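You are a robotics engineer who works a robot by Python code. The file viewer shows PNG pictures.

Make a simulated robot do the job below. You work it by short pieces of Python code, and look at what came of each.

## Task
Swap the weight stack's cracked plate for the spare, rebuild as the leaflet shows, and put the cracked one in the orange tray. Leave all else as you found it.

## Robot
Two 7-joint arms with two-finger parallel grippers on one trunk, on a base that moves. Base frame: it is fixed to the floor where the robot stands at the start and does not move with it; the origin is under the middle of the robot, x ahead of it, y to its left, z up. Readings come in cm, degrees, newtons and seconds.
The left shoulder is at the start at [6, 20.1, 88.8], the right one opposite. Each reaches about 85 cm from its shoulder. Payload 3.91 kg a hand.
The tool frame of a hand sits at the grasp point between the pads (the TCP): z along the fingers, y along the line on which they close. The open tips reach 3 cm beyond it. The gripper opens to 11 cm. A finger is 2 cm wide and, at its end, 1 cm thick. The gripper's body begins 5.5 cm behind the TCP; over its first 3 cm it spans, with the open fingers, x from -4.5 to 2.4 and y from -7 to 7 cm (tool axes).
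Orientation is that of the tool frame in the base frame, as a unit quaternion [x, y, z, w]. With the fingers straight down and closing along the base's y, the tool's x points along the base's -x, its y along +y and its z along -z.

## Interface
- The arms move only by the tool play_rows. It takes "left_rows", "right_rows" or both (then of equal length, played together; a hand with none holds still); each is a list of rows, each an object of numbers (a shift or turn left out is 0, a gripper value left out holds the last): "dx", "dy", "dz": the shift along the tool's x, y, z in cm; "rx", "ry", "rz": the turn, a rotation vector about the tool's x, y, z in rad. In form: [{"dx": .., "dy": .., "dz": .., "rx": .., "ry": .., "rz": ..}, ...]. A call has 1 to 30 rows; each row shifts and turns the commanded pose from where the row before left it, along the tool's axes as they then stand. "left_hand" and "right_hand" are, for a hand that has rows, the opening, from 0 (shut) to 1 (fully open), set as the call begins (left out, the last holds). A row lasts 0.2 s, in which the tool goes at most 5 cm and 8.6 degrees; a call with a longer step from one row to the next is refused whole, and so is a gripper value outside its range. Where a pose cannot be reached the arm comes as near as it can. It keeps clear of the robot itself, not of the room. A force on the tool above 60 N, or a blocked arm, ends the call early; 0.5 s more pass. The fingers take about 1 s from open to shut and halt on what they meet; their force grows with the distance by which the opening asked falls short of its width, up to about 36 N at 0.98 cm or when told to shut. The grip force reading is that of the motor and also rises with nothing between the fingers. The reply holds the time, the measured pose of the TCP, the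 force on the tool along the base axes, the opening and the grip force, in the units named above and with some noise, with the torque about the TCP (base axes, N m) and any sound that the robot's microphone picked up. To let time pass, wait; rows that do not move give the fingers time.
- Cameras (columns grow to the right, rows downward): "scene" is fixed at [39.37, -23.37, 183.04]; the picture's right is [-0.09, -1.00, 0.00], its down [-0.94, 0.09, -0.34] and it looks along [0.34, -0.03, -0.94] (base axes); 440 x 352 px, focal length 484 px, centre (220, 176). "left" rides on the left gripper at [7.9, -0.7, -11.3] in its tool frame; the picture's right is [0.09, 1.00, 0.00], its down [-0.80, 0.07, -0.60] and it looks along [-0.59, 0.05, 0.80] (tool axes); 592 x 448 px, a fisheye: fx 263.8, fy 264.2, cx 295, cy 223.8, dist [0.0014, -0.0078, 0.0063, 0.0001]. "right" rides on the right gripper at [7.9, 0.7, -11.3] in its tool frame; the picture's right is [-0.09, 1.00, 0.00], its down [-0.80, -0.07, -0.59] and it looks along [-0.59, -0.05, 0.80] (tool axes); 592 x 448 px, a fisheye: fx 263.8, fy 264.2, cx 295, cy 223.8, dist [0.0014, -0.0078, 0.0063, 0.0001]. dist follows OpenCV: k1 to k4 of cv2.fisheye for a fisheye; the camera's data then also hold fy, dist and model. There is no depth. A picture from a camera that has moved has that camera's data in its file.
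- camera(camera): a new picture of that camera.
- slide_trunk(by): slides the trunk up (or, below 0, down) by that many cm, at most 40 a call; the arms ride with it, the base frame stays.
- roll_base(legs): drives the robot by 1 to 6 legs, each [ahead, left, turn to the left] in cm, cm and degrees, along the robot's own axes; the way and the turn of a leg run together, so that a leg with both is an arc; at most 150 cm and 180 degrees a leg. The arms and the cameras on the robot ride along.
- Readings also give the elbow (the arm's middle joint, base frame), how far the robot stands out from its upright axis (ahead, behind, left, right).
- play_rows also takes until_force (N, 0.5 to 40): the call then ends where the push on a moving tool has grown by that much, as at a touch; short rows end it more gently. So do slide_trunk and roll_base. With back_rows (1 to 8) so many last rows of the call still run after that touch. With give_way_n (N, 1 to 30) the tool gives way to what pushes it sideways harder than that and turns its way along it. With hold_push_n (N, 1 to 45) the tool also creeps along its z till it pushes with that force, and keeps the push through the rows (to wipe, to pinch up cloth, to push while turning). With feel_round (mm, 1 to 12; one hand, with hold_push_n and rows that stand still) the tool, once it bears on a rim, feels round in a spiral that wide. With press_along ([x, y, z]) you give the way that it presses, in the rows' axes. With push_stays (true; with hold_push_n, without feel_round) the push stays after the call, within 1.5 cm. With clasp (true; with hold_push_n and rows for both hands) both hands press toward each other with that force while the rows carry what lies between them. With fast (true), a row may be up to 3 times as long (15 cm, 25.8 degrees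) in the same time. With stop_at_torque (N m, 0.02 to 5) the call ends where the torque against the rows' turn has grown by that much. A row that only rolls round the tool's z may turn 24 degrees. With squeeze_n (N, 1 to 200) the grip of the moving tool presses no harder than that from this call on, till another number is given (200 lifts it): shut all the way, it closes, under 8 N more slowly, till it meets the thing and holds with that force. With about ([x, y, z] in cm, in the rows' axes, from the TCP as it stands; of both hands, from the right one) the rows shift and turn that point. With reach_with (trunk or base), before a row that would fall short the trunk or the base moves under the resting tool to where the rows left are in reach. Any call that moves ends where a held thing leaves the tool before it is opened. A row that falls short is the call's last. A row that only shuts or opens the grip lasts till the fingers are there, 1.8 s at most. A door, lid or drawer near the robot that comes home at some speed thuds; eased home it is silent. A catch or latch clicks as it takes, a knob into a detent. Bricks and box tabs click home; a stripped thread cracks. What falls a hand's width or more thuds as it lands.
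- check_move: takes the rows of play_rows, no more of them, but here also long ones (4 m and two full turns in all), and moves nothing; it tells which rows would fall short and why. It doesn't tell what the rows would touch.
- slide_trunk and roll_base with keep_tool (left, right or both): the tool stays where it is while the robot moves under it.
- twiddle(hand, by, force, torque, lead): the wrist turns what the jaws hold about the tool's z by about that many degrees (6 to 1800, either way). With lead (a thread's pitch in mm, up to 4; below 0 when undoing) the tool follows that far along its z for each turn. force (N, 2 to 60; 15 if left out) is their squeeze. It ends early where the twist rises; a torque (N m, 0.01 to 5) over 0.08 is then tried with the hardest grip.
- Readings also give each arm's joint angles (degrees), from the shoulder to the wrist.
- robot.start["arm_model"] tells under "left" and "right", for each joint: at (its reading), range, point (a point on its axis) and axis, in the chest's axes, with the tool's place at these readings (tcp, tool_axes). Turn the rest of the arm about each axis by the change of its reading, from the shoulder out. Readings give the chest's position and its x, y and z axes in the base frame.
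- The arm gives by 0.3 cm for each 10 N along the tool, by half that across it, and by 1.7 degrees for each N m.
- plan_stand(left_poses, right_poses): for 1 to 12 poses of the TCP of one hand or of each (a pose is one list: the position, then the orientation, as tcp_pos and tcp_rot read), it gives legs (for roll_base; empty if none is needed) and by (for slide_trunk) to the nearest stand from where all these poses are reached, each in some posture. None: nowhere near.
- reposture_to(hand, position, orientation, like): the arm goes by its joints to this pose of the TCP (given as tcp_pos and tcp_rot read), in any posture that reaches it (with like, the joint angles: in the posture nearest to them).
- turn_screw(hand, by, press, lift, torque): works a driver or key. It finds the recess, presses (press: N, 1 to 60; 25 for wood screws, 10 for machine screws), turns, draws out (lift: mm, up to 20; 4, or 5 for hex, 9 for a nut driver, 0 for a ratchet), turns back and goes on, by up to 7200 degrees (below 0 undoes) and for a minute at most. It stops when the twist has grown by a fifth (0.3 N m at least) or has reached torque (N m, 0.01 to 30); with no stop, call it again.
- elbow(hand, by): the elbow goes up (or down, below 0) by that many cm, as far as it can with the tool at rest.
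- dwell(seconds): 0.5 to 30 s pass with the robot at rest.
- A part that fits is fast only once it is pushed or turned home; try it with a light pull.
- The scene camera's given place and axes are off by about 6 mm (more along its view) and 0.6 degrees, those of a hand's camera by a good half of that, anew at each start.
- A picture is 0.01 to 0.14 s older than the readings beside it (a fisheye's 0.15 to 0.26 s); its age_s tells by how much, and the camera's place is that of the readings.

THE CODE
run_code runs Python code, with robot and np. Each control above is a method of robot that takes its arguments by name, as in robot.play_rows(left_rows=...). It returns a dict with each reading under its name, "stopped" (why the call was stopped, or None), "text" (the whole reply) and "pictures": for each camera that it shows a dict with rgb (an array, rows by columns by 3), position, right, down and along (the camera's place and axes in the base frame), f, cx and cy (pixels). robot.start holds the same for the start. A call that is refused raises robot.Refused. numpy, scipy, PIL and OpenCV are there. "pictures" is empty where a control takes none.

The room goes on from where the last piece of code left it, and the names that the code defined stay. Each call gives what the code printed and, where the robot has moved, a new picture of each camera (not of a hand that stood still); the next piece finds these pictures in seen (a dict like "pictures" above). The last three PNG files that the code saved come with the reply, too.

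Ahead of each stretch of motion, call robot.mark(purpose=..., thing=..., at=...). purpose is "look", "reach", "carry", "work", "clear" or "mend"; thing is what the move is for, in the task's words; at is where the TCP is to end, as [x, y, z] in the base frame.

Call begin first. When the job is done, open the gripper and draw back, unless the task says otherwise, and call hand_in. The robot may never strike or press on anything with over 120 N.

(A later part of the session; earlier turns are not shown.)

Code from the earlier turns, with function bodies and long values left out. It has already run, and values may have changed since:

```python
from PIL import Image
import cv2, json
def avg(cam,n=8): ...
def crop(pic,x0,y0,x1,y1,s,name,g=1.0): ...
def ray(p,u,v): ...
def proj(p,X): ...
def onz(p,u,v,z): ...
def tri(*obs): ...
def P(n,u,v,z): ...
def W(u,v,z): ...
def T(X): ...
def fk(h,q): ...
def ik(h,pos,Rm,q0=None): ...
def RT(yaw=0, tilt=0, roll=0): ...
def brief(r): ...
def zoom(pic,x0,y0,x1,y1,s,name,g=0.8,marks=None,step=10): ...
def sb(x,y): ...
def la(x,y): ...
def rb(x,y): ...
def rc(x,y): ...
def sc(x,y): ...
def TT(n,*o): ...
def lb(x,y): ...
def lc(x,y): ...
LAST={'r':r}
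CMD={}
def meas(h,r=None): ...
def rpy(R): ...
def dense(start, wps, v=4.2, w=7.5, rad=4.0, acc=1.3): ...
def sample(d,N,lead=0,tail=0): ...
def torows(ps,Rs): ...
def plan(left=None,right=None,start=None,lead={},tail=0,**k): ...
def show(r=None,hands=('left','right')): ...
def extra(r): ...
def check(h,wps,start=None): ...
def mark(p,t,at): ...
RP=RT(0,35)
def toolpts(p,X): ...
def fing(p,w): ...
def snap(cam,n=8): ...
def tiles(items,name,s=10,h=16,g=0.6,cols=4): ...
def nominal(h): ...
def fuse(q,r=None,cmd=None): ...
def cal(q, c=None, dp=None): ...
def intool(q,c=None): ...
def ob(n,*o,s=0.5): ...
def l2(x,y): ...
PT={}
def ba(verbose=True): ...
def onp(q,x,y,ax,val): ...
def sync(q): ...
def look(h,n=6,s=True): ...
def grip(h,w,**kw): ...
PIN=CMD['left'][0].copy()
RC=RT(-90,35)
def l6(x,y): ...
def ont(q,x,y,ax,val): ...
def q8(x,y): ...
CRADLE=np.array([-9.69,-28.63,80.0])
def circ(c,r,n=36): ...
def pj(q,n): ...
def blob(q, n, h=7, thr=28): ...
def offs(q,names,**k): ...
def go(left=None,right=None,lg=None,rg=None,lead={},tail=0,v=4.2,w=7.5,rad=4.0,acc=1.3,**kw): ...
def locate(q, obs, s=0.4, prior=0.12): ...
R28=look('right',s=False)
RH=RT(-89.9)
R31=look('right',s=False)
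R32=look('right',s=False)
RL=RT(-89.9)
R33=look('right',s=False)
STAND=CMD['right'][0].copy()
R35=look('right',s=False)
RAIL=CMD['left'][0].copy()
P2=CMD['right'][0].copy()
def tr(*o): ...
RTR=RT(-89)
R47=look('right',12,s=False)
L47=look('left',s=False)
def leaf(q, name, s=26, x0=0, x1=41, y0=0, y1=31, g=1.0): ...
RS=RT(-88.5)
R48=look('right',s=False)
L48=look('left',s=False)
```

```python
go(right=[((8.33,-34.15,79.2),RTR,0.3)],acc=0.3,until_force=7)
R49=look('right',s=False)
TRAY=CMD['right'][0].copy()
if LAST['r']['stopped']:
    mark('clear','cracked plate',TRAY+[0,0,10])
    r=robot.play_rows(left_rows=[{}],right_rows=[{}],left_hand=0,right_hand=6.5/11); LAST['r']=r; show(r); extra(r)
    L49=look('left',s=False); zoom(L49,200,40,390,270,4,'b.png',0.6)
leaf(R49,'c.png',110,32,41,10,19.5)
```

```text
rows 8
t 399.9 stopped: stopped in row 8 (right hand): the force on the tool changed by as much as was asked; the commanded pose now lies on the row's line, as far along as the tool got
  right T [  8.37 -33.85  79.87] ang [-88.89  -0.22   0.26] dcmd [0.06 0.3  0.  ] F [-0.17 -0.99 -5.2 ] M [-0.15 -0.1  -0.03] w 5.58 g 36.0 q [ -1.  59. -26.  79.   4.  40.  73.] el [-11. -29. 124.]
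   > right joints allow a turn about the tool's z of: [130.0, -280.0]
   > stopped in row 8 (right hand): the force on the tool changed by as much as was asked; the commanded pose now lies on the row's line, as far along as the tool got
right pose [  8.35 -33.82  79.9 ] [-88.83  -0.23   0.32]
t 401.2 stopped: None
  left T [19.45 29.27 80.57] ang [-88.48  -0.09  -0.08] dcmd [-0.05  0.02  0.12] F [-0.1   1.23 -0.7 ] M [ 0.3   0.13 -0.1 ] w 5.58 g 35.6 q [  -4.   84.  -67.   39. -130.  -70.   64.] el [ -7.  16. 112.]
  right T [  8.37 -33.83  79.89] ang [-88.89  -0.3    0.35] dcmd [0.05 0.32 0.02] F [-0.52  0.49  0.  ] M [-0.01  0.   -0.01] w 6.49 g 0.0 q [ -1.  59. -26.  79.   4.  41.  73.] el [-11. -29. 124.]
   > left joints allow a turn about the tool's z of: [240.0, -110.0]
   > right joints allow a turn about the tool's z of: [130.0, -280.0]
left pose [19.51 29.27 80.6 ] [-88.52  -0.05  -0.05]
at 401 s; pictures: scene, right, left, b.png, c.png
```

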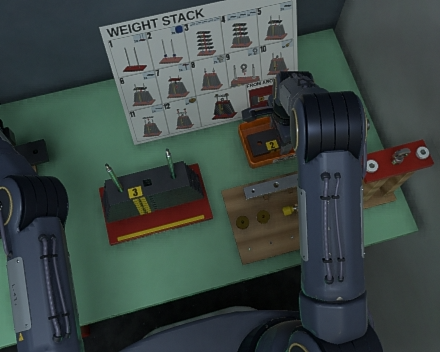

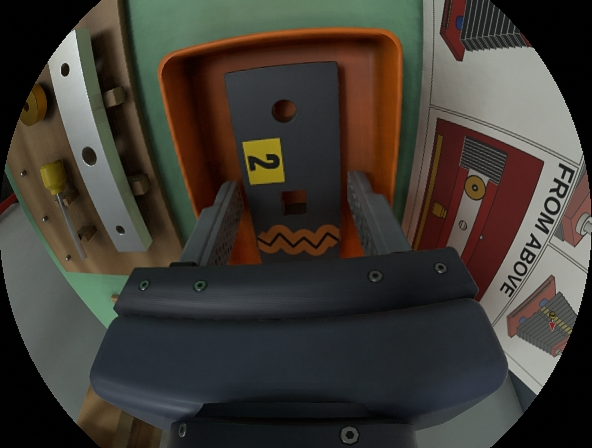

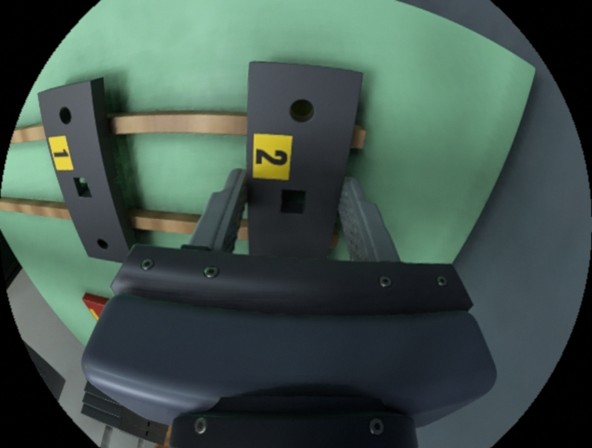

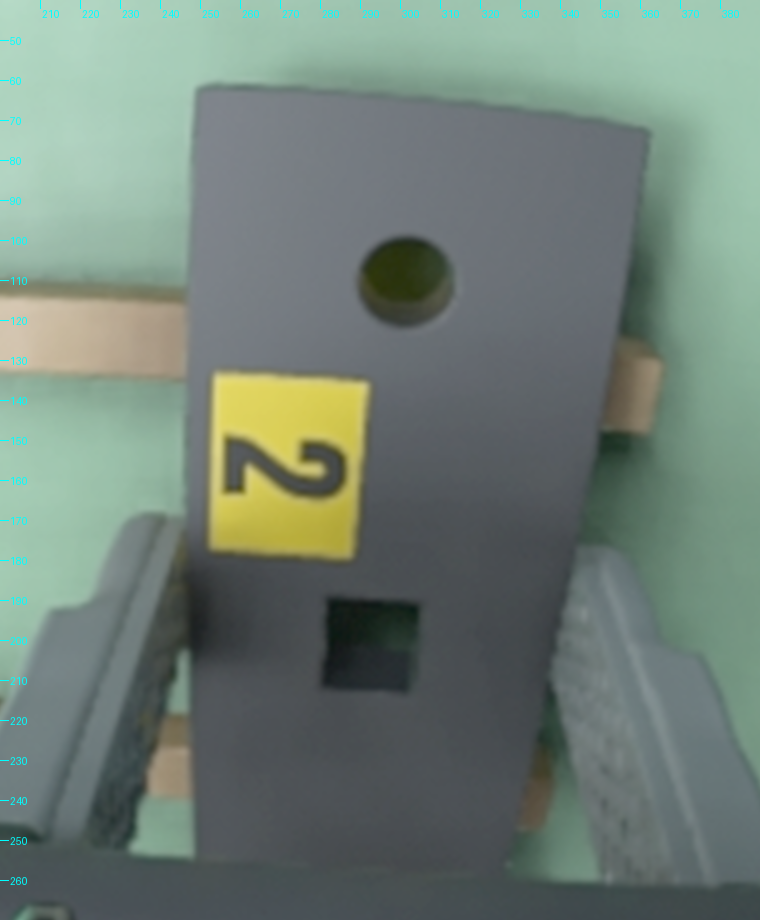

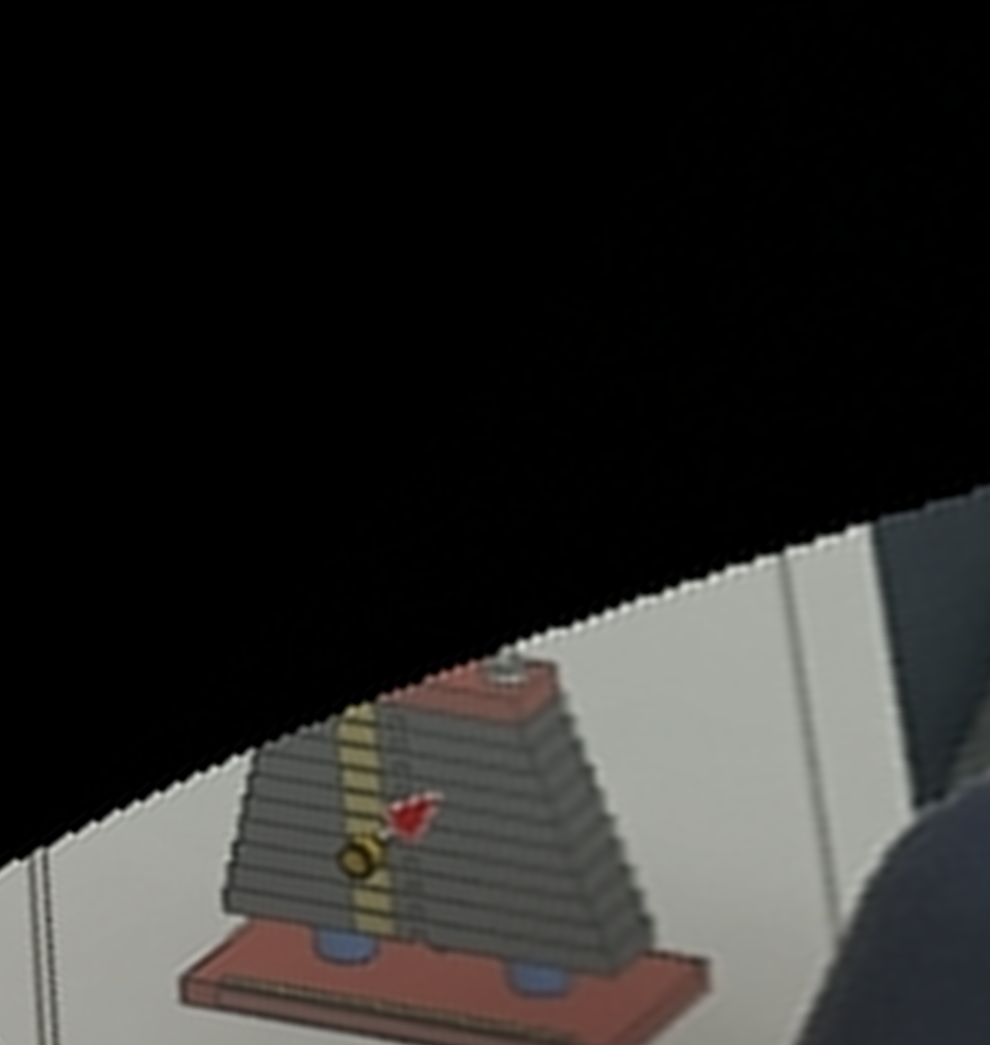

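```python
hs=ont(L49,301.4,110.2,2,2.28); print(hs,ont(L49,292,201,2,2.28))
PS=np.array([0.29,4.2-hs[0],108.9]); c=CMD['left'][0]
mark('carry','spare plate',(0.29,PS[1],94.55))
go(left=[(c+[0,0,6],RS,2.0,3),((10,24,110),RL,4.0,8),(PS+[0,0,3.2],RL,4.0,3),(PS,RL,1.0)],
   right=[(TRAY+[0,0,7],RTR,2.0,3),((2,-38,106),RH,4,8),((-9.6,-50.4,108),RH,4,3),((-9.6,-50.4,104),RH,2)],acc=0.9)
L50=look('left',s=False); R50=look('right',s=False)
def basefix(q):
    tiles([(q,*proj(cal(q),X),[proj(cal(q),X)]) for X in (PT['baseFL'],PT['strL'],(7.2,10.55,77.15))],'b.png',s=12,h=12)
basefix(L50); zoom(L50,200,20,390,270,4,'a.png',0.6,proj(cal(L50),[PT['studL']]))
```

```text
[ 4.91 -0.04  2.28] [-0.55 -0.06  2.28]
rows 22
t 406.6 stopped: None
  left T [  0.26  -0.71 108.97] ang [-90.03   0.03   0.32] dcmd [-0.03 -0.01  0.07] F [-0.28  0.76 -8.4 ] M [0.06 0.02 0.01] w 5.58 g 36.0 q [ -72.   63.  -83.   81. -138.  -85.   84.] el [-31.  -4. 132.]
  right T [ -9.61 -50.53 103.94] ang [-89.78  -0.21   0.42] dcmd [-0.01 -0.13 -0.06] F [-0.23 -0.16  0.3 ] M [0.01 0.03 0.03] w 6.49 g 0.1 q [ -0.  14. -41.  94.  -7.  63.  54.] el [-32. -34. 139.]
   > left joints allow a turn about the tool's z of: [270.0, -100.0]
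   > right joints allow a turn about the tool's z of: [170.0, -230.0]
left pose [  0.26  -0.72 109.05] [-90.05  -0.02   0.29]
right pose [ -9.64 -50.46 103.92] [-89.79  -0.19   0.41]
at 407 s; pictures: scene, right, left, b.png, a.png
```

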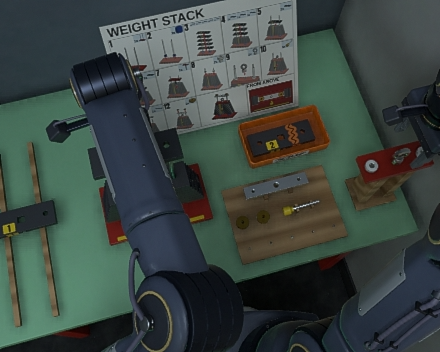

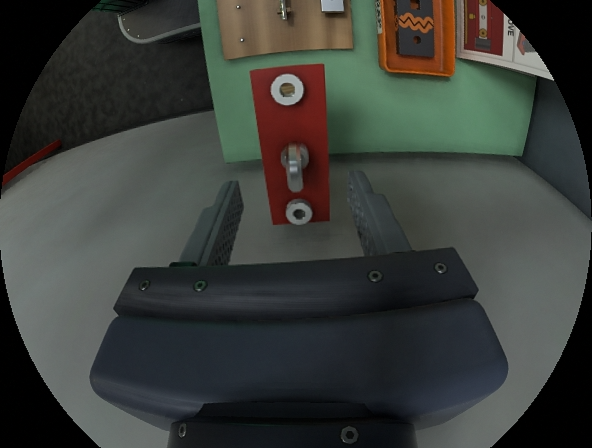

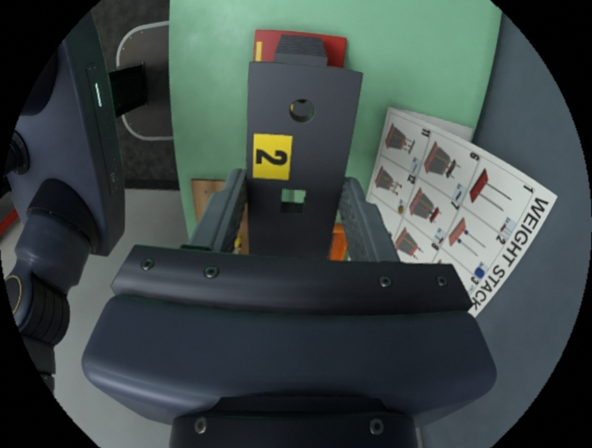

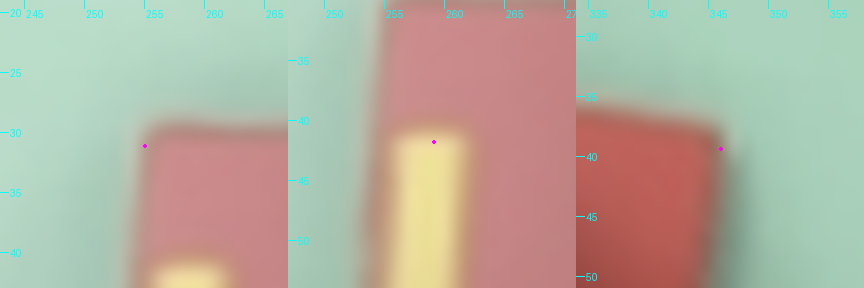

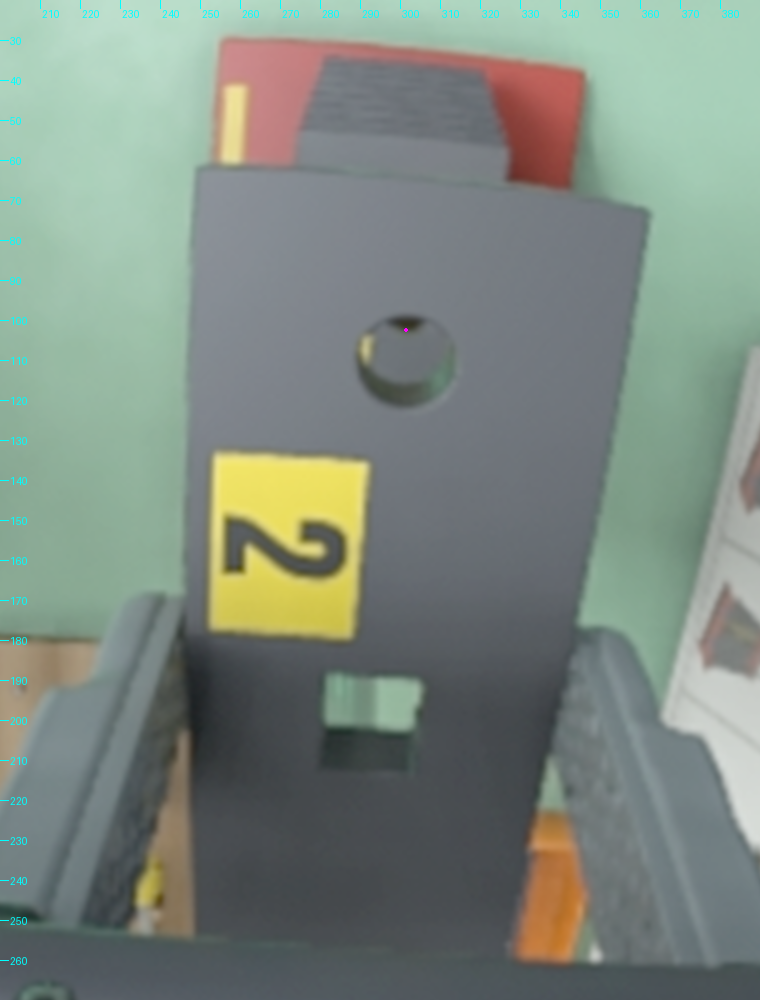

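```python
c=CMD['left'][0]+[0.07,0.2,0]
go(left=[(c+[0,0,-0.4],RL,0.4,0.2),(c+[0,0,-3.8],RL,0.45),(c+[0,0,-13.2],RL,2.0),(c+[0,0,-15.0],RL,0.4)],acc=0.4,until_force=8)
L51=look('left',s=False)
zoom(L51,200,20,390,270,4,'a.png',0.6)
```

```text
rows 22
t 413.6 stopped: stopped in row 21 (left hand): the force on the tool changed by as much as was asked; the commanded pose now lies on the row's line, as far along as the tool got
  left T [ 0.33 -0.52 94.91] ang [-90.11   0.01   0.16] dcmd [-0.03 -0.01 -0.01] F [-0.58 -1.02 -8.1 ] M [-0.05 -0.01 -0.03] w 5.58 g 36.6 q [ -67.   73.  -73.   92. -128.  -67.   77.] el [-28.  -7. 128.]
   > left joints allow a turn about the tool's z of: [270.0, -100.0]
   > stopped in row 21 (left hand): the force on the tool changed by as much as was asked; the commanded pose now lies on the row's line, as far along as the tool got
left pose [ 0.4  -0.53 94.88] [-90.13  -0.02   0.22]
at 414 s; pictures: scene, left, a.png
```

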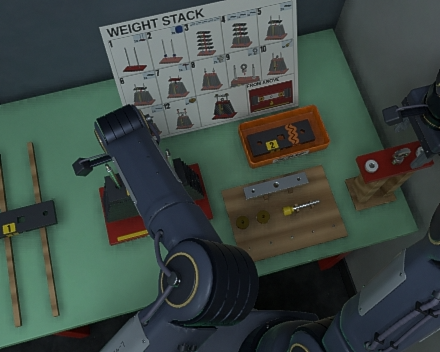

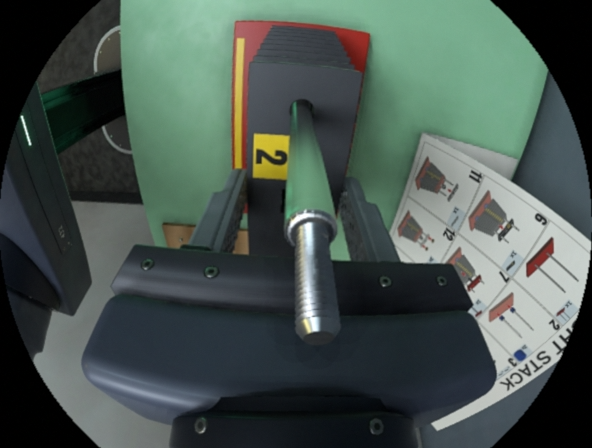

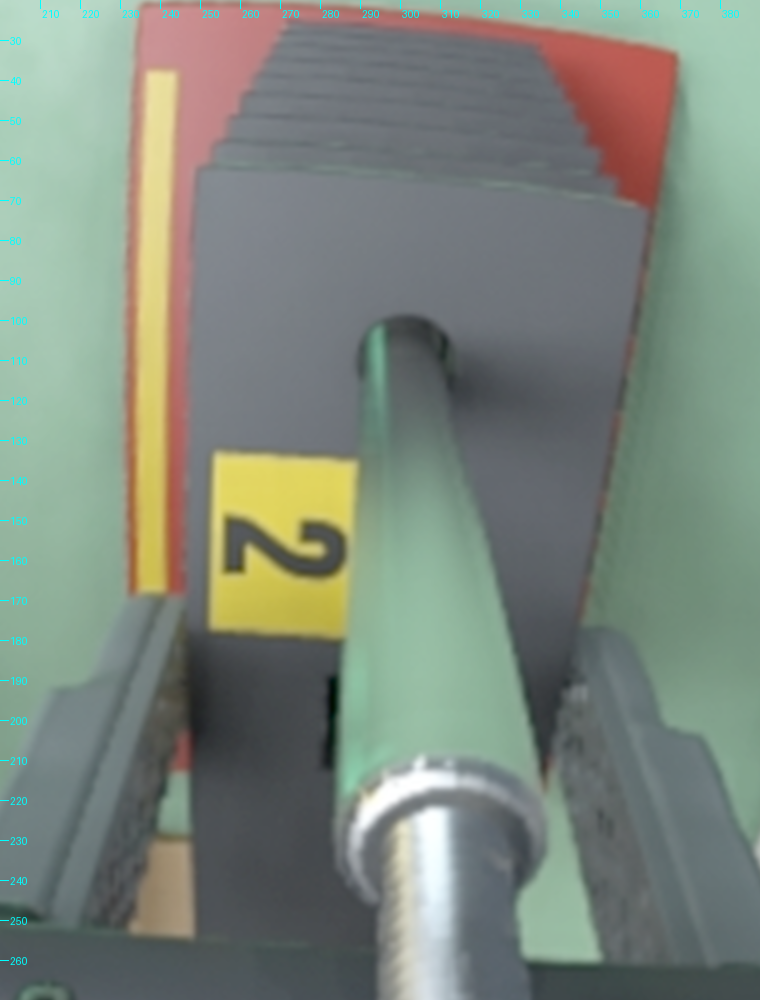

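```python
c=CMD['left'][0].copy()
go(left=[(c+[0,0,-0.42],RL,0.15)],acc=0.15,tail=2)
L52=look('left',s=False)
zoom(L52,200,20,390,130,6,'a.png',0.6)
```

```text
rows 6
t 414.8 stopped: None
  left T [ 0.31 -0.63 94.63] ang [-90.11   0.     0.  ] dcmd [-0.05 -0.12  0.13] F [ 0.73 -4.69 -6.5 ] M [-0.07 -0.01 -0.02] w 5.58 g 36.1 q [ -67.   73.  -73.   93. -128.  -66.   76.] el [-28.  -7. 128.]
   > left joints allow a turn about the tool's z of: [270.0, -100.0]
left pose [ 0.39 -0.61 94.59] [-90.1    0.02   0.03]
at 415 s; pictures: scene, left, a.png
```

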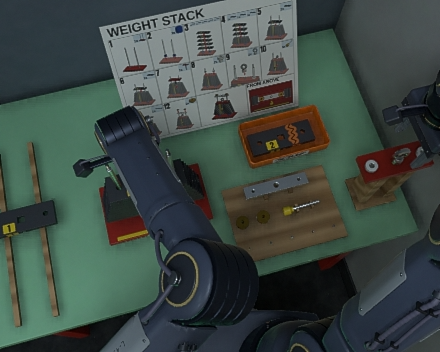

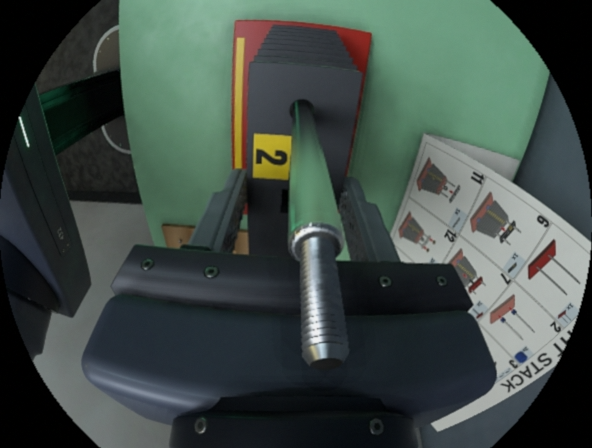

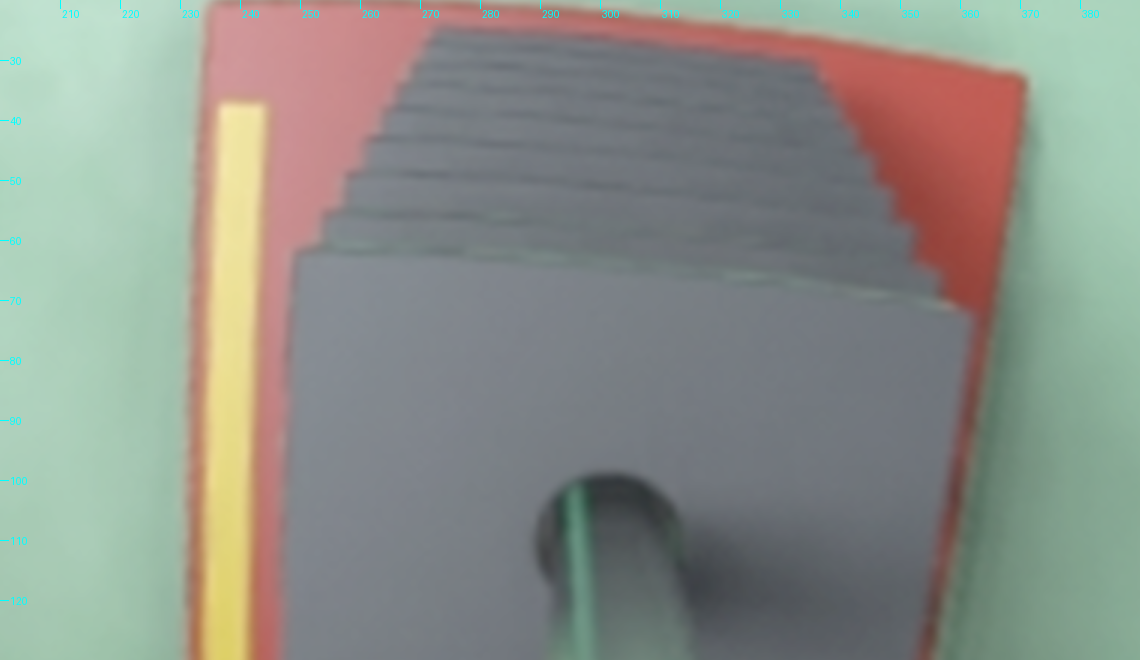

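```python
c=CMD['left'][0].copy()
mark('clear','spare plate',np.r_[c[:2],109])
grip('left',7.6)
L53=look('left',s=False)
zoom(L53,200,20,390,130,6,'a.png',0.6)
mark('reach','plate 1',RAIL)
go(left=[((0.33,-0.65,112),RL,2.5,3.5),(RAIL+[0,0,28],RL,4.0,10),(RAIL+[0,0,4.6],RL,3.0)],acc=1.0)
L54=look('left',s=False)
zoom(L54,210,50,380,270,5,'b.png',0.6)
```

```text
t 416.6 stopped: None
  left T [ 0.3  -0.63 94.64] ang [-89.94  -0.15   0.18] dcmd [-0.06 -0.12  0.14] F [-0.28  0.15 -0.1 ] M [-0.04  0.03 -0.01] w 7.58 g 0.0 q [ -67.   73.  -73.   93. -128.  -67.   77.] el [-28.  -7. 127.]
   > left joints allow a turn about the tool's z of: [270.0, -100.0]
left pose [ 0.3  -0.58 94.61] [-89.99  -0.13   0.19]
rows 25
t 422.8 stopped: None
  left T [ 4.04 29.26 85.02] ang [-90.03   0.18   0.15] dcmd [ 0.04  0.06 -0.08] F [-0.11  0.53  0.5 ] M [-0.02 -0.03 -0.01] w 7.58 g 0.0 q [ -23.   66.  -66.   90. -129.  -52.   40.] el [-12.  10. 125.]
   > left joints allow a turn about the tool's z of: [230.0, -140.0]
left pose [ 4.09 29.22 85.02] [-89.95   0.18   0.11]
at 423 s; pictures: scene, left, a.png, b.png
```

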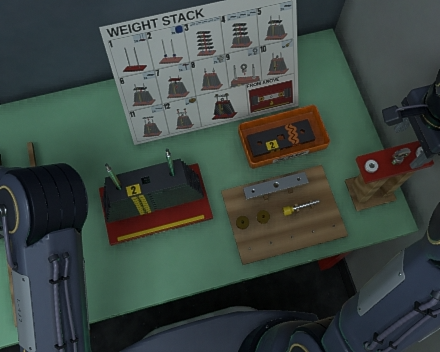

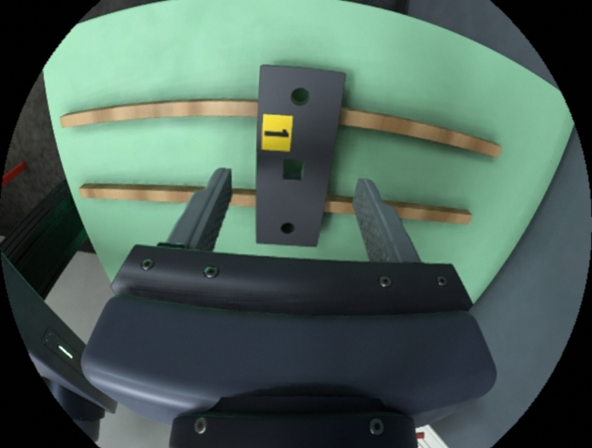

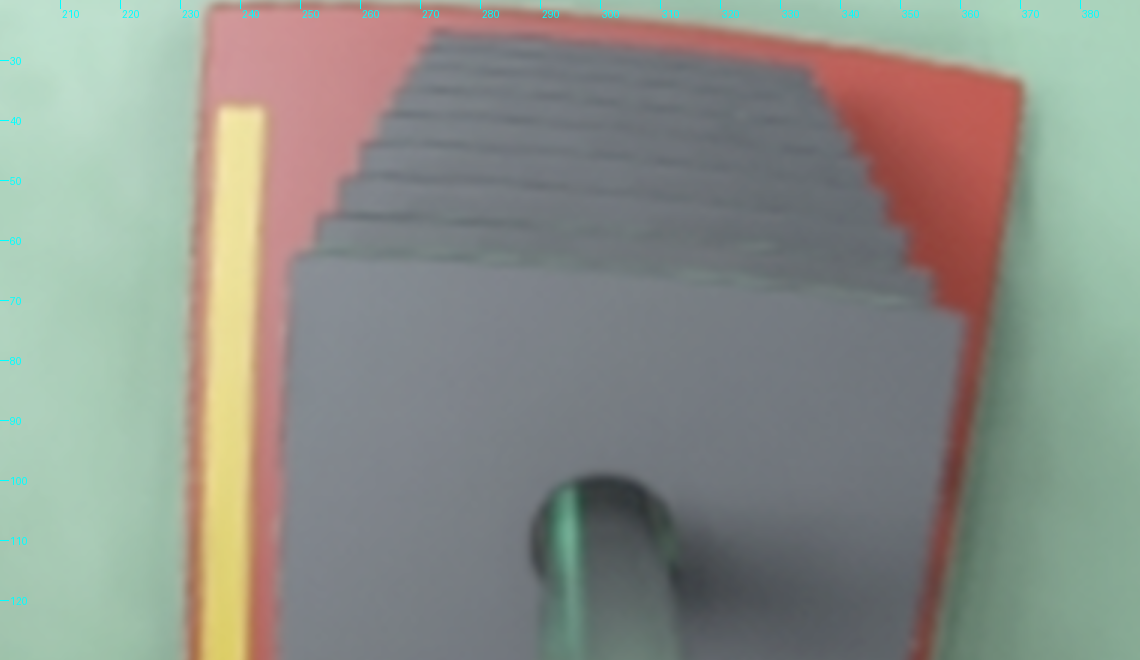

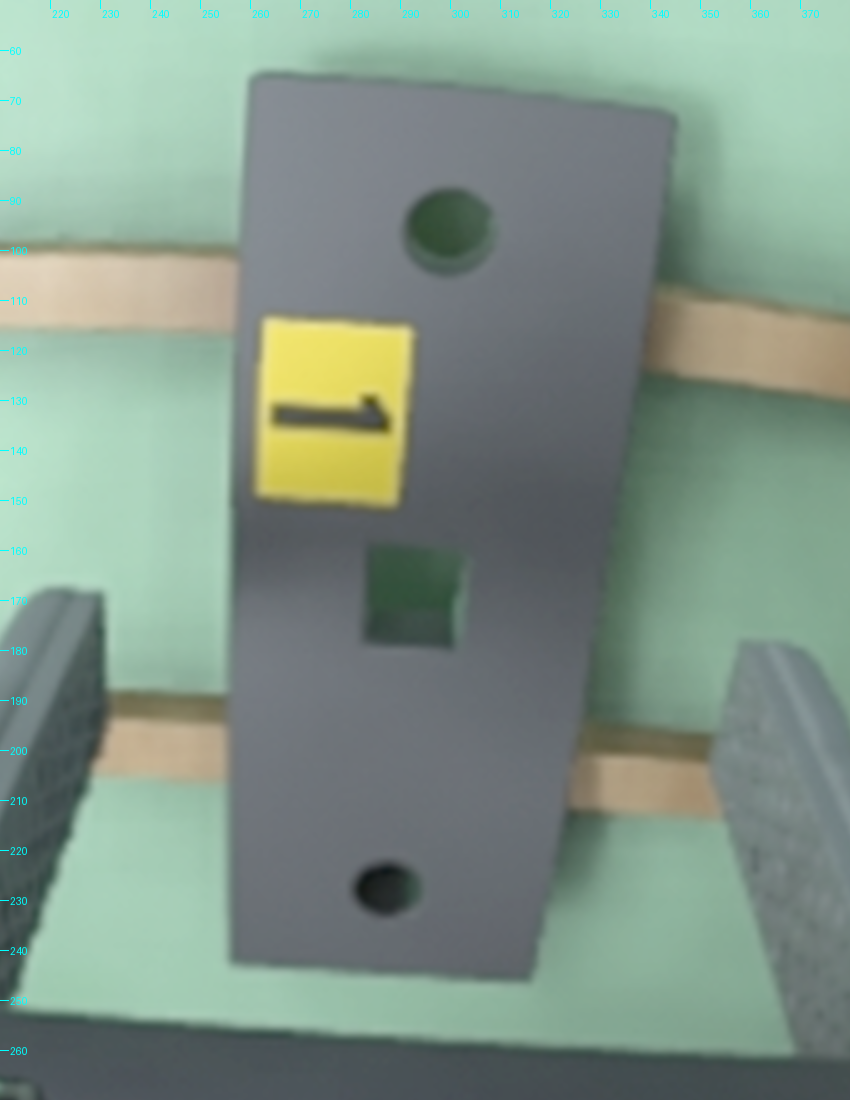

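```python
go(left=[(RAIL+[0,0,0.03],RL,1.5)],acc=0.7)
grip('left',0)
L55=look('left',s=False)
zoom(L55,200,40,390,270,4,'c.png',0.6)
mark('carry','plate 1',(0.3,-0.7,95.9))
PS1=np.array([0.33,-0.68,108.9])
go(left=[(RAIL+[0,0,6],RL,2.0,3),((3,24,110),RL,4.0,8),(PS1+[0,0,3.2],RL,4.0,3),(PS1,RL,1.0)],acc=0.9)
L56=look('left',s=False)
basefix(L56); zoom(L56,260,70,340,140,10,'a.png',0.6,proj(cal(L56),[PT['studL']]))
```

```text
rows 6
t 424.3 stopped: None
  left T [ 4.05 28.93 80.39] ang [-90.03   0.18   0.15] dcmd [ 0.05 -0.27 -0.14] F [-0.72 -0.08 -0.1 ] M [ 0.   -0.03  0.02] w 7.58 g 0.1 q [ -19.   70.  -61.   89. -126.  -47.   39.] el [-11.  11. 122.]
   > left joints allow a turn about the tool's z of: [230.0, -140.0]
t 425.5 stopped: None
  left T [ 4.04 28.95 80.37] ang [-90.03   0.1    0.24] dcmd [ 0.04 -0.25 -0.16] F [ 0.9  -0.05  0.2 ] M [-0.25  0.12  0.04] w 5.58 g 35.9 q [ -19.   70.  -61.   89. -126.  -47.   39.] el [-11.  11. 123.]
   > left joints allow a turn about the tool's z of: [230.0, -140.0]
left pose [ 4.08 28.98 80.37] [-90.01   0.1    0.13]
rows 21
t 430.6 stopped: None
  left T [  0.4   -0.77 108.78] ang [-90.03   0.1    0.24] dcmd [ 0.07 -0.09 -0.12] F [-0.02 -0.1  -7.5 ] M [ 0.05  0.   -0.05] w 5.58 g 35.8 q [ -71.   63.  -83.   81. -138.  -85.   83.] el [-31.  -4. 132.]
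   > left joints allow a turn about the tool's z of: [270.0, -100.0]
left pose [  0.47  -0.8  108.76] [-90.04   0.04   0.19]
at 431 s; pictures: scene, left, c.png, b.png, a.png
```

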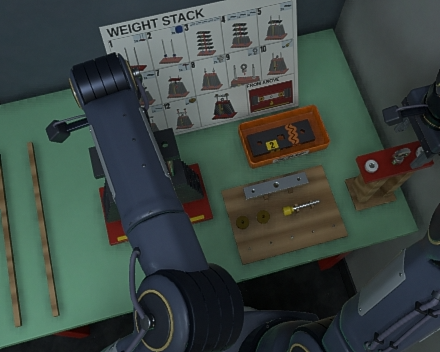

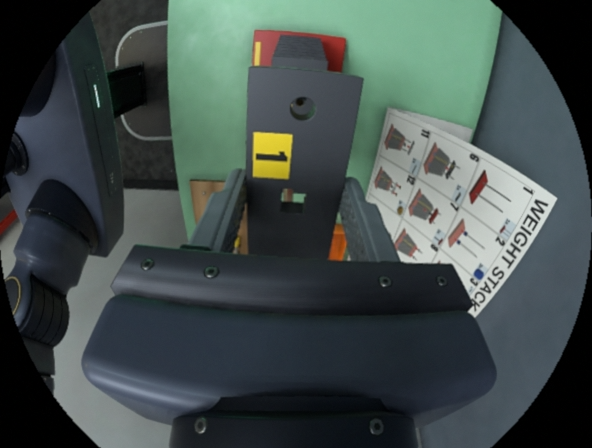

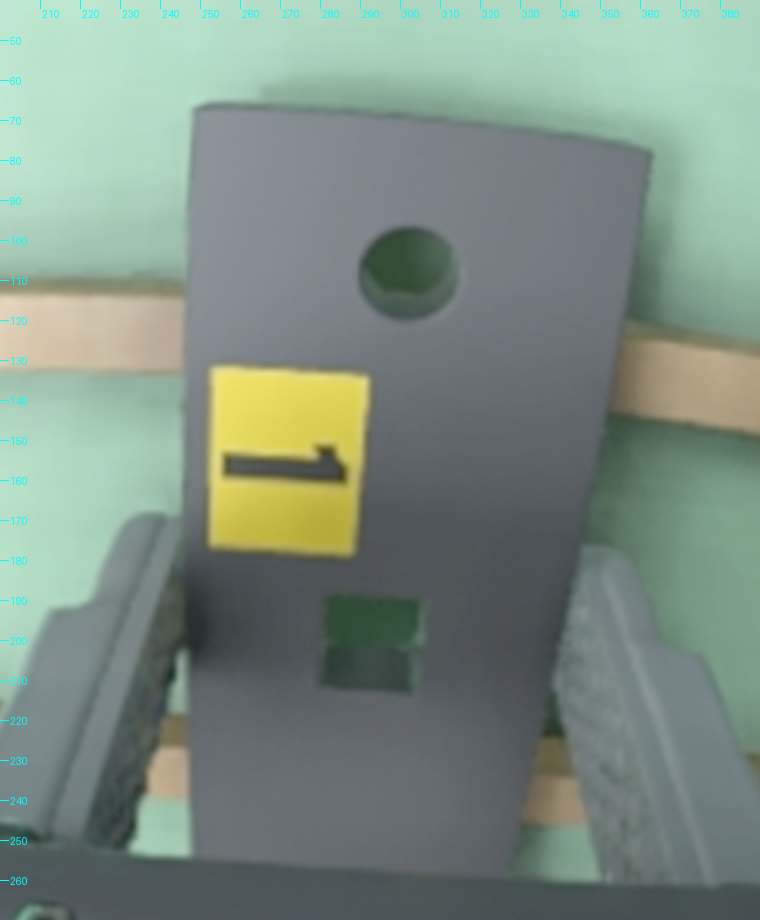

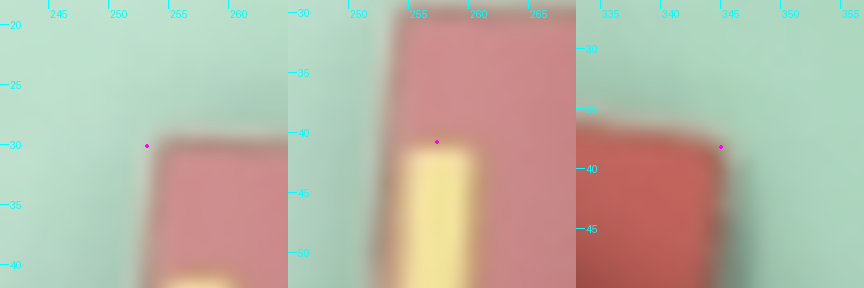

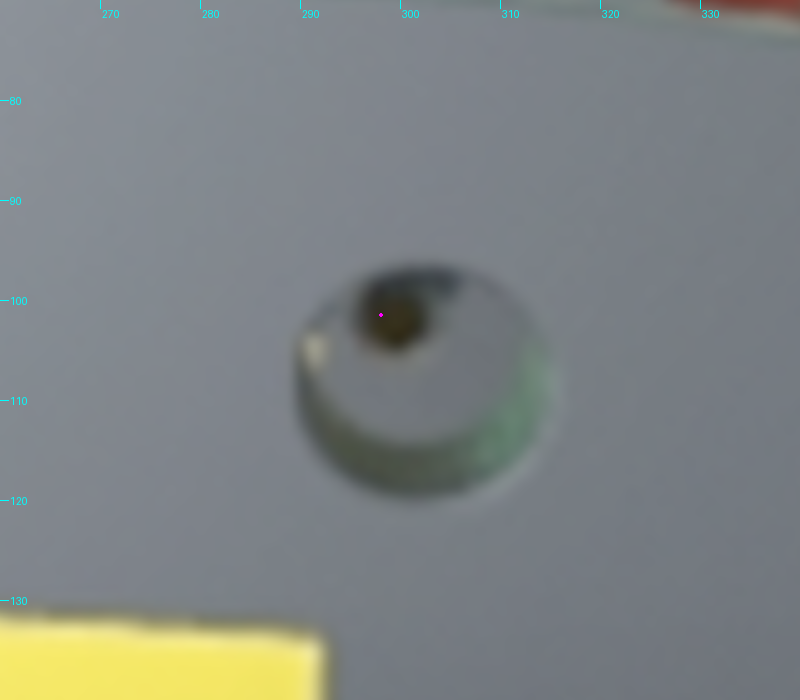

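```python
h_=ont(L56,302.0,108.2,2,2.13); s_=ont(L56,299.4,101.7,2,4.53); d=RL@(s_-h_); d[2]=0; print(h_,s_,d)
c=CMD['left'][0]+d*0.9
go(left=[(c+[0,0,-0.4],RL,0.4,0.2),(c+[0,0,-3.7],RL,0.45),(c+[0,0,-11.8],RL,2.0),(np.r_[c[:2],95.85],RL,0.35)],acc=0.4,until_force=12)
L57=look('left',s=False)
zoom(L57,200,20,390,130,6,'a.png',0.6)
```

```text
[ 5.05 -0.03  2.13] [ 4.93 -0.1   4.53] [-0.08 -0.11  0.  ]
rows 21
t 436.8 stopped: None
  left T [ 0.37 -0.88 95.88] ang [-90.03   0.01   0.16] dcmd [ 0.11 -0.1   0.03] F [-0.37 -1.56 -7.3 ] M [0.03 0.01 0.02] w 5.58 g 36.1 q [ -68.   72.  -74.   92. -128.  -68.   77.] el [-28.  -7. 128.]
   > left joints allow a turn about the tool's z of: [270.0, -100.0]
left pose [ 0.4  -0.77 95.84] [-90.05   0.03   0.2 ]
at 437 s; pictures: scene, left, a.png
```

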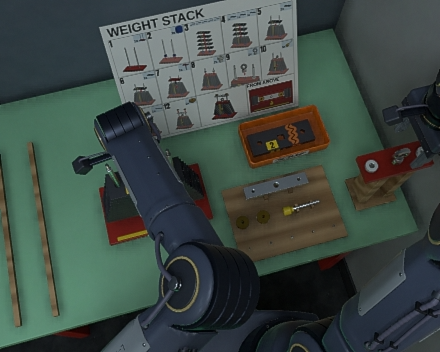

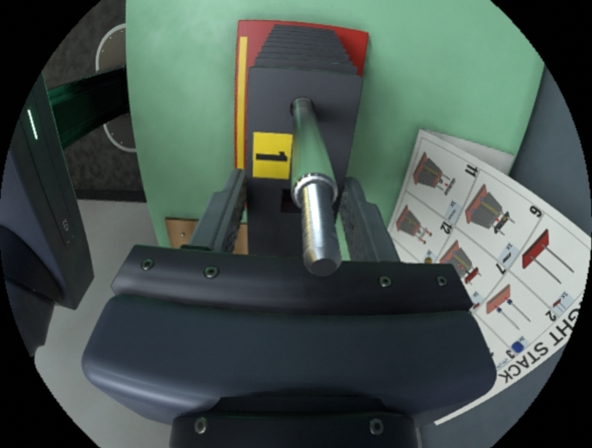

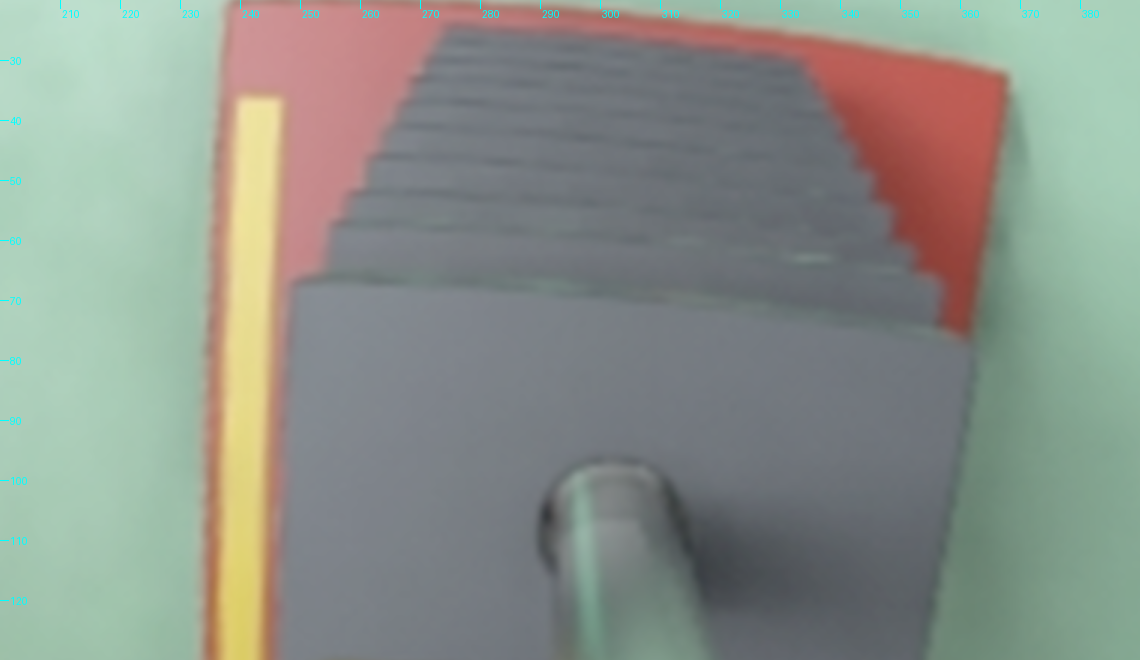

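```python
c=CMD['left'][0].copy()
go(left=[(c+[0,0,-0.2],RL,0.15)],acc=0.15,tail=1)
mark('clear','plate 1',(-12,16,101))
grip('left',7.6)
ROB=RT(-52,35); OBSP=np.array([-12,16,101.])
wl=[((0.3,-0.75,112.5),RL,2.5,3.5),((-10,14,110),RT(-62,22),4.0,7),(OBSP,ROB)]
check('left',wl)
check('left',wl+[((-13,0,98),RT(-65,35)),((-9.7,-25.5,86),RC),(CRADLE,RC),((-9.7,-27.5,85.5),RC),((-13.5,-14,89),RT(-42,35)),(PIN+[-7.5,0,0],RP),(PIN,RP)])
```

```text
rows 4
t 437.7 stopped: None
  left T [ 0.29 -0.77 95.7 ] ang [-90.11   0.09   0.07] dcmd [0.03 0.01 0.05] F [ 0.7  -1.84 -6.3 ] M [-0.08 -0.01  0.  ] w 5.58 g 35.4 q [ -68.   72.  -74.   92. -128.  -68.   77.] el [-28.  -7. 128.]
   > left joints allow a turn about the tool's z of: [270.0, -100.0]
t 438.6 stopped: None
  left T [ 0.24 -0.75 95.71] ang [-90.11   0.18   0.15] dcmd [-0.02  0.03  0.06] F [-0.15 -0.28  0.2 ] M [ 0.    0.01 -0.03] w 7.56 g 0.1 q [ -68.   72.  -74.   92. -128.  -68.   77.] el [-28.  -7. 128.]
   > left joints allow a turn about the tool's z of: [270.0, -100.0]
every row is in reach
every row is in reach
at 439 s; pictures: scene, left
```

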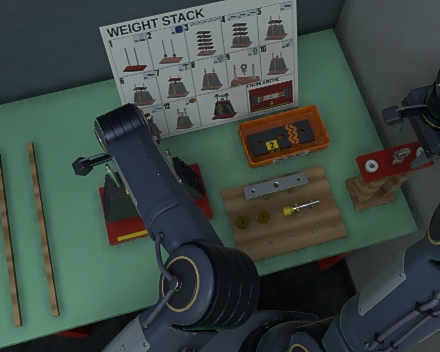

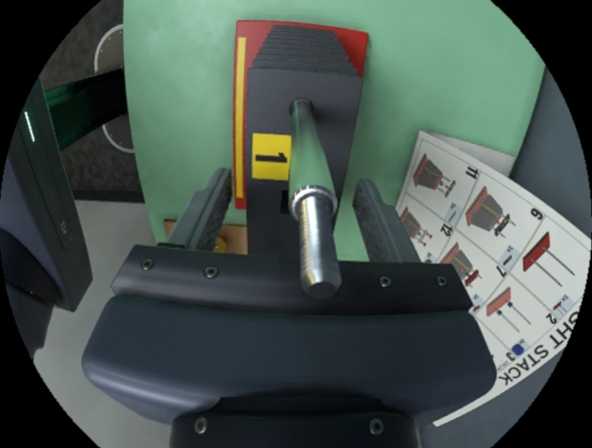

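```python
mark('reach','head plate',STAND)
go(left=wl,right=[(STAND+[0,0,0.08],RH,1.5)],rg=7.6,lead={'right':10},acc=1.0)
R58=look('right',s=False); L58=look('left',s=False)
zoom(R58,210,50,380,270,4,'a.png',0.6); zoom(L58,210,110,380,270,6,'b.png',0.6,proj(cal(L58),[PT['studL'],PT['studR'],(0.29,-1.26,93.65)]))
```

```text
rows 17
t 442.4 stopped: None
  left T [-12.16  15.95 100.97] ang [-51.97  20.51 -26.93] dcmd [-0.16 -0.05 -0.03] F [-0.48  0.18 -0.3 ] M [-0.01 -0.02  0.  ] w 7.56 g 0.1 q [ -73.   29. -101.  136. -117.  -52.   57.] el [-36.  13. 141.]
  right T [ -9.73 -50.44  96.11] ang [-89.78  -0.21   0.42] dcmd [-0.05  0.01  0.08] F [ 0.72 -0.53  0.5 ] M [0.01 0.02 0.03] w 7.6 g 0.1 q [  6.  22. -39.  99.  -1.  50.  49.] el [-28. -35. 137.]
   > left joints allow a turn about the tool's z of: [260.0, -120.0]
   > right joints allow a turn about the tool's z of: [170.0, -240.0]
right pose [ -9.69 -50.42  96.11] [-89.74  -0.26   0.46]
left pose [-12.04  16.   100.96] [-51.96  20.54 -26.87]
at 442 s; pictures: scene, right, left, a.png, b.png
```

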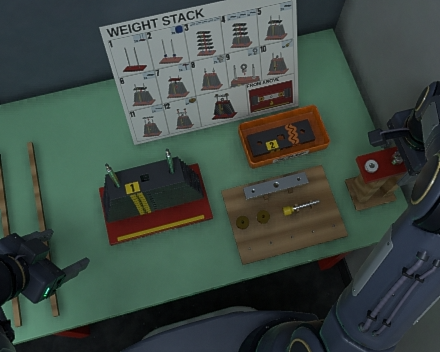

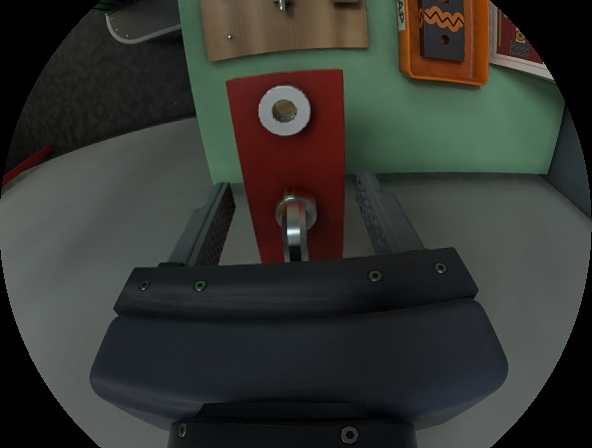

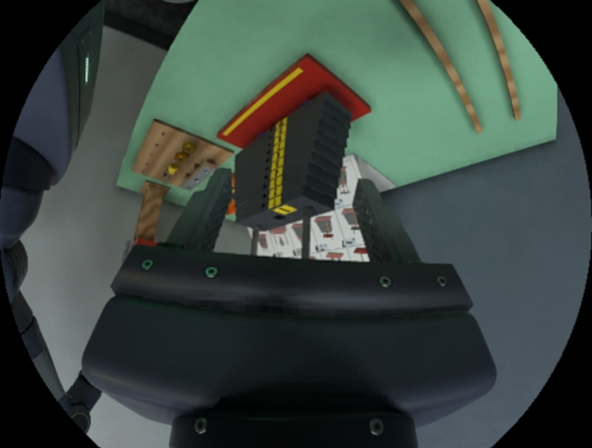

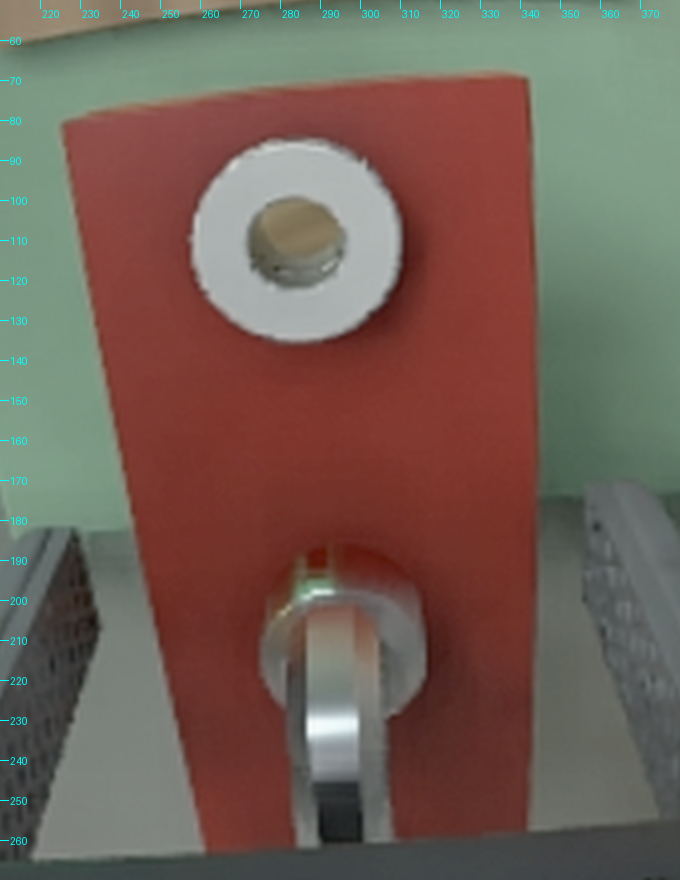

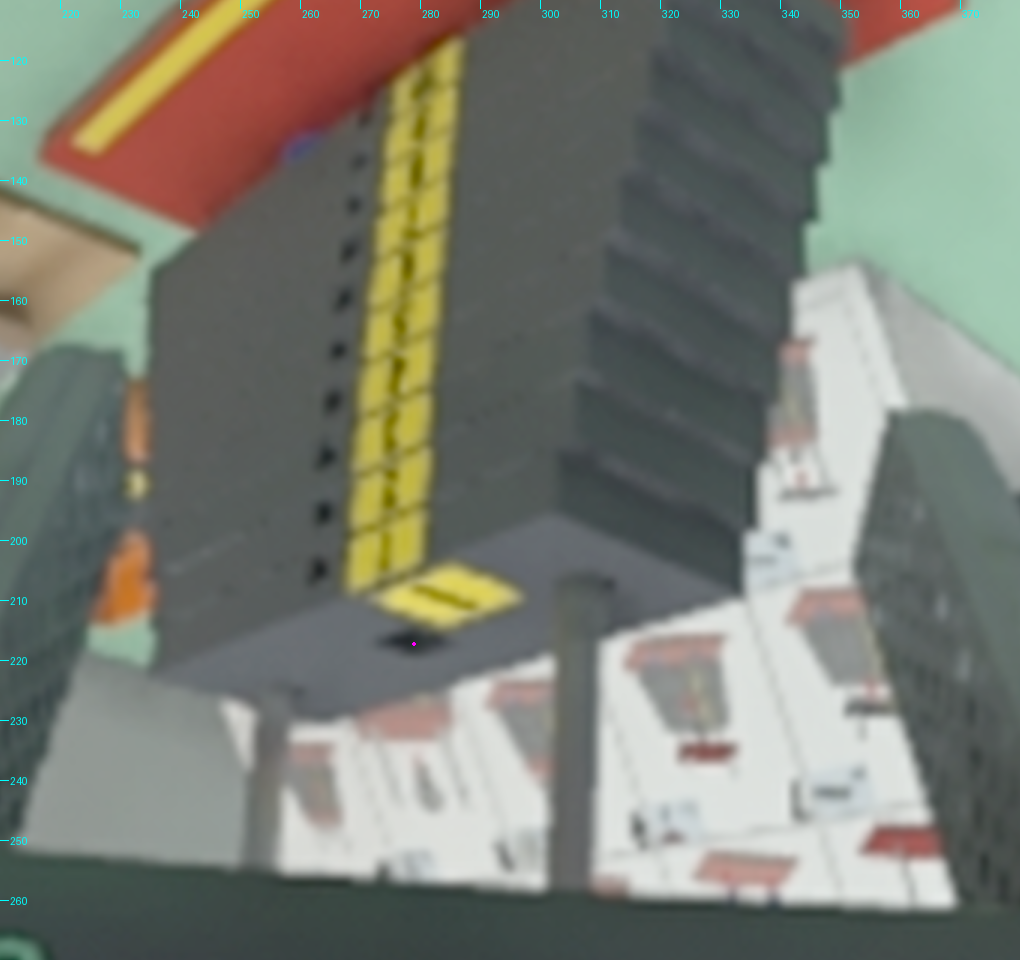

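```python
c=CMD['right'][0]+[0.14,0.1,0]
go(right=[(c,RH)],rg=0,tail=5)
R59=look('right',s=False)
zoom(R59,210,50,380,270,4,'a.png',0.6)
def bush(q):
    a=q['rgb'][75:150,245:320].astype(float); m=((a.min(2)>0.62*a.max(2))&(a.sum(2)>0.6*np.percentile(a.sum(2),85))).astype(np.uint8)
    cs,_=cv2.findContours(m,cv2.RETR_EXTERNAL,cv2.CHAIN_APPROX_NONE); cc=max(cs,key=cv2.contourArea); e=cv2.fitEllipse(cc); return np.array(e[0])+[245,75],np.array(e[1])
for q in (R31,R32,R33,R35,R58,R59): b=bush(q); print(b,ont(q,*b[0],2,1.1))
```

```text
rows 6
t 443.7 stopped: None
  right T [ -9.48 -50.31  95.96] ang [-89.78  -0.28   0.51] dcmd [ 0.06  0.04 -0.07] F [-0.74  1.65 -0.5 ] M [-0.17 -0.01 -0.07] w 5.57 g 35.5 q [  6.  22. -39.  99.  -1.  50.  49.] el [-28. -35. 137.]
   > right joints allow a turn about the tool's z of: [170.0, -240.0]
right pose [ -9.5  -50.28  96.08] [-89.75  -0.31   0.53]
(array([277.46, 116.86]), array([46.71, 63.62])) [ 4.98 -0.26  1.1 ]
(array([280.74, 113.06]), array([49.42, 51.57])) [ 5.15 -0.09  1.1 ]
(array([280.99, 112.48]), array([50.17, 51.69])) [ 5.18 -0.08  1.1 ]
(array([279.42, 112.61]), array([50.56, 51.07])) [ 5.18 -0.15  1.1 ]
(array([283.91, 110.08]), array([49.54, 51.08])) [5.28 0.06 1.1 ]
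(array([281.04, 112.79]), array([50.18, 51.43])) [ 5.16 -0.08  1.1 ]
at 444 s; pictures: scene, right, a.png
```

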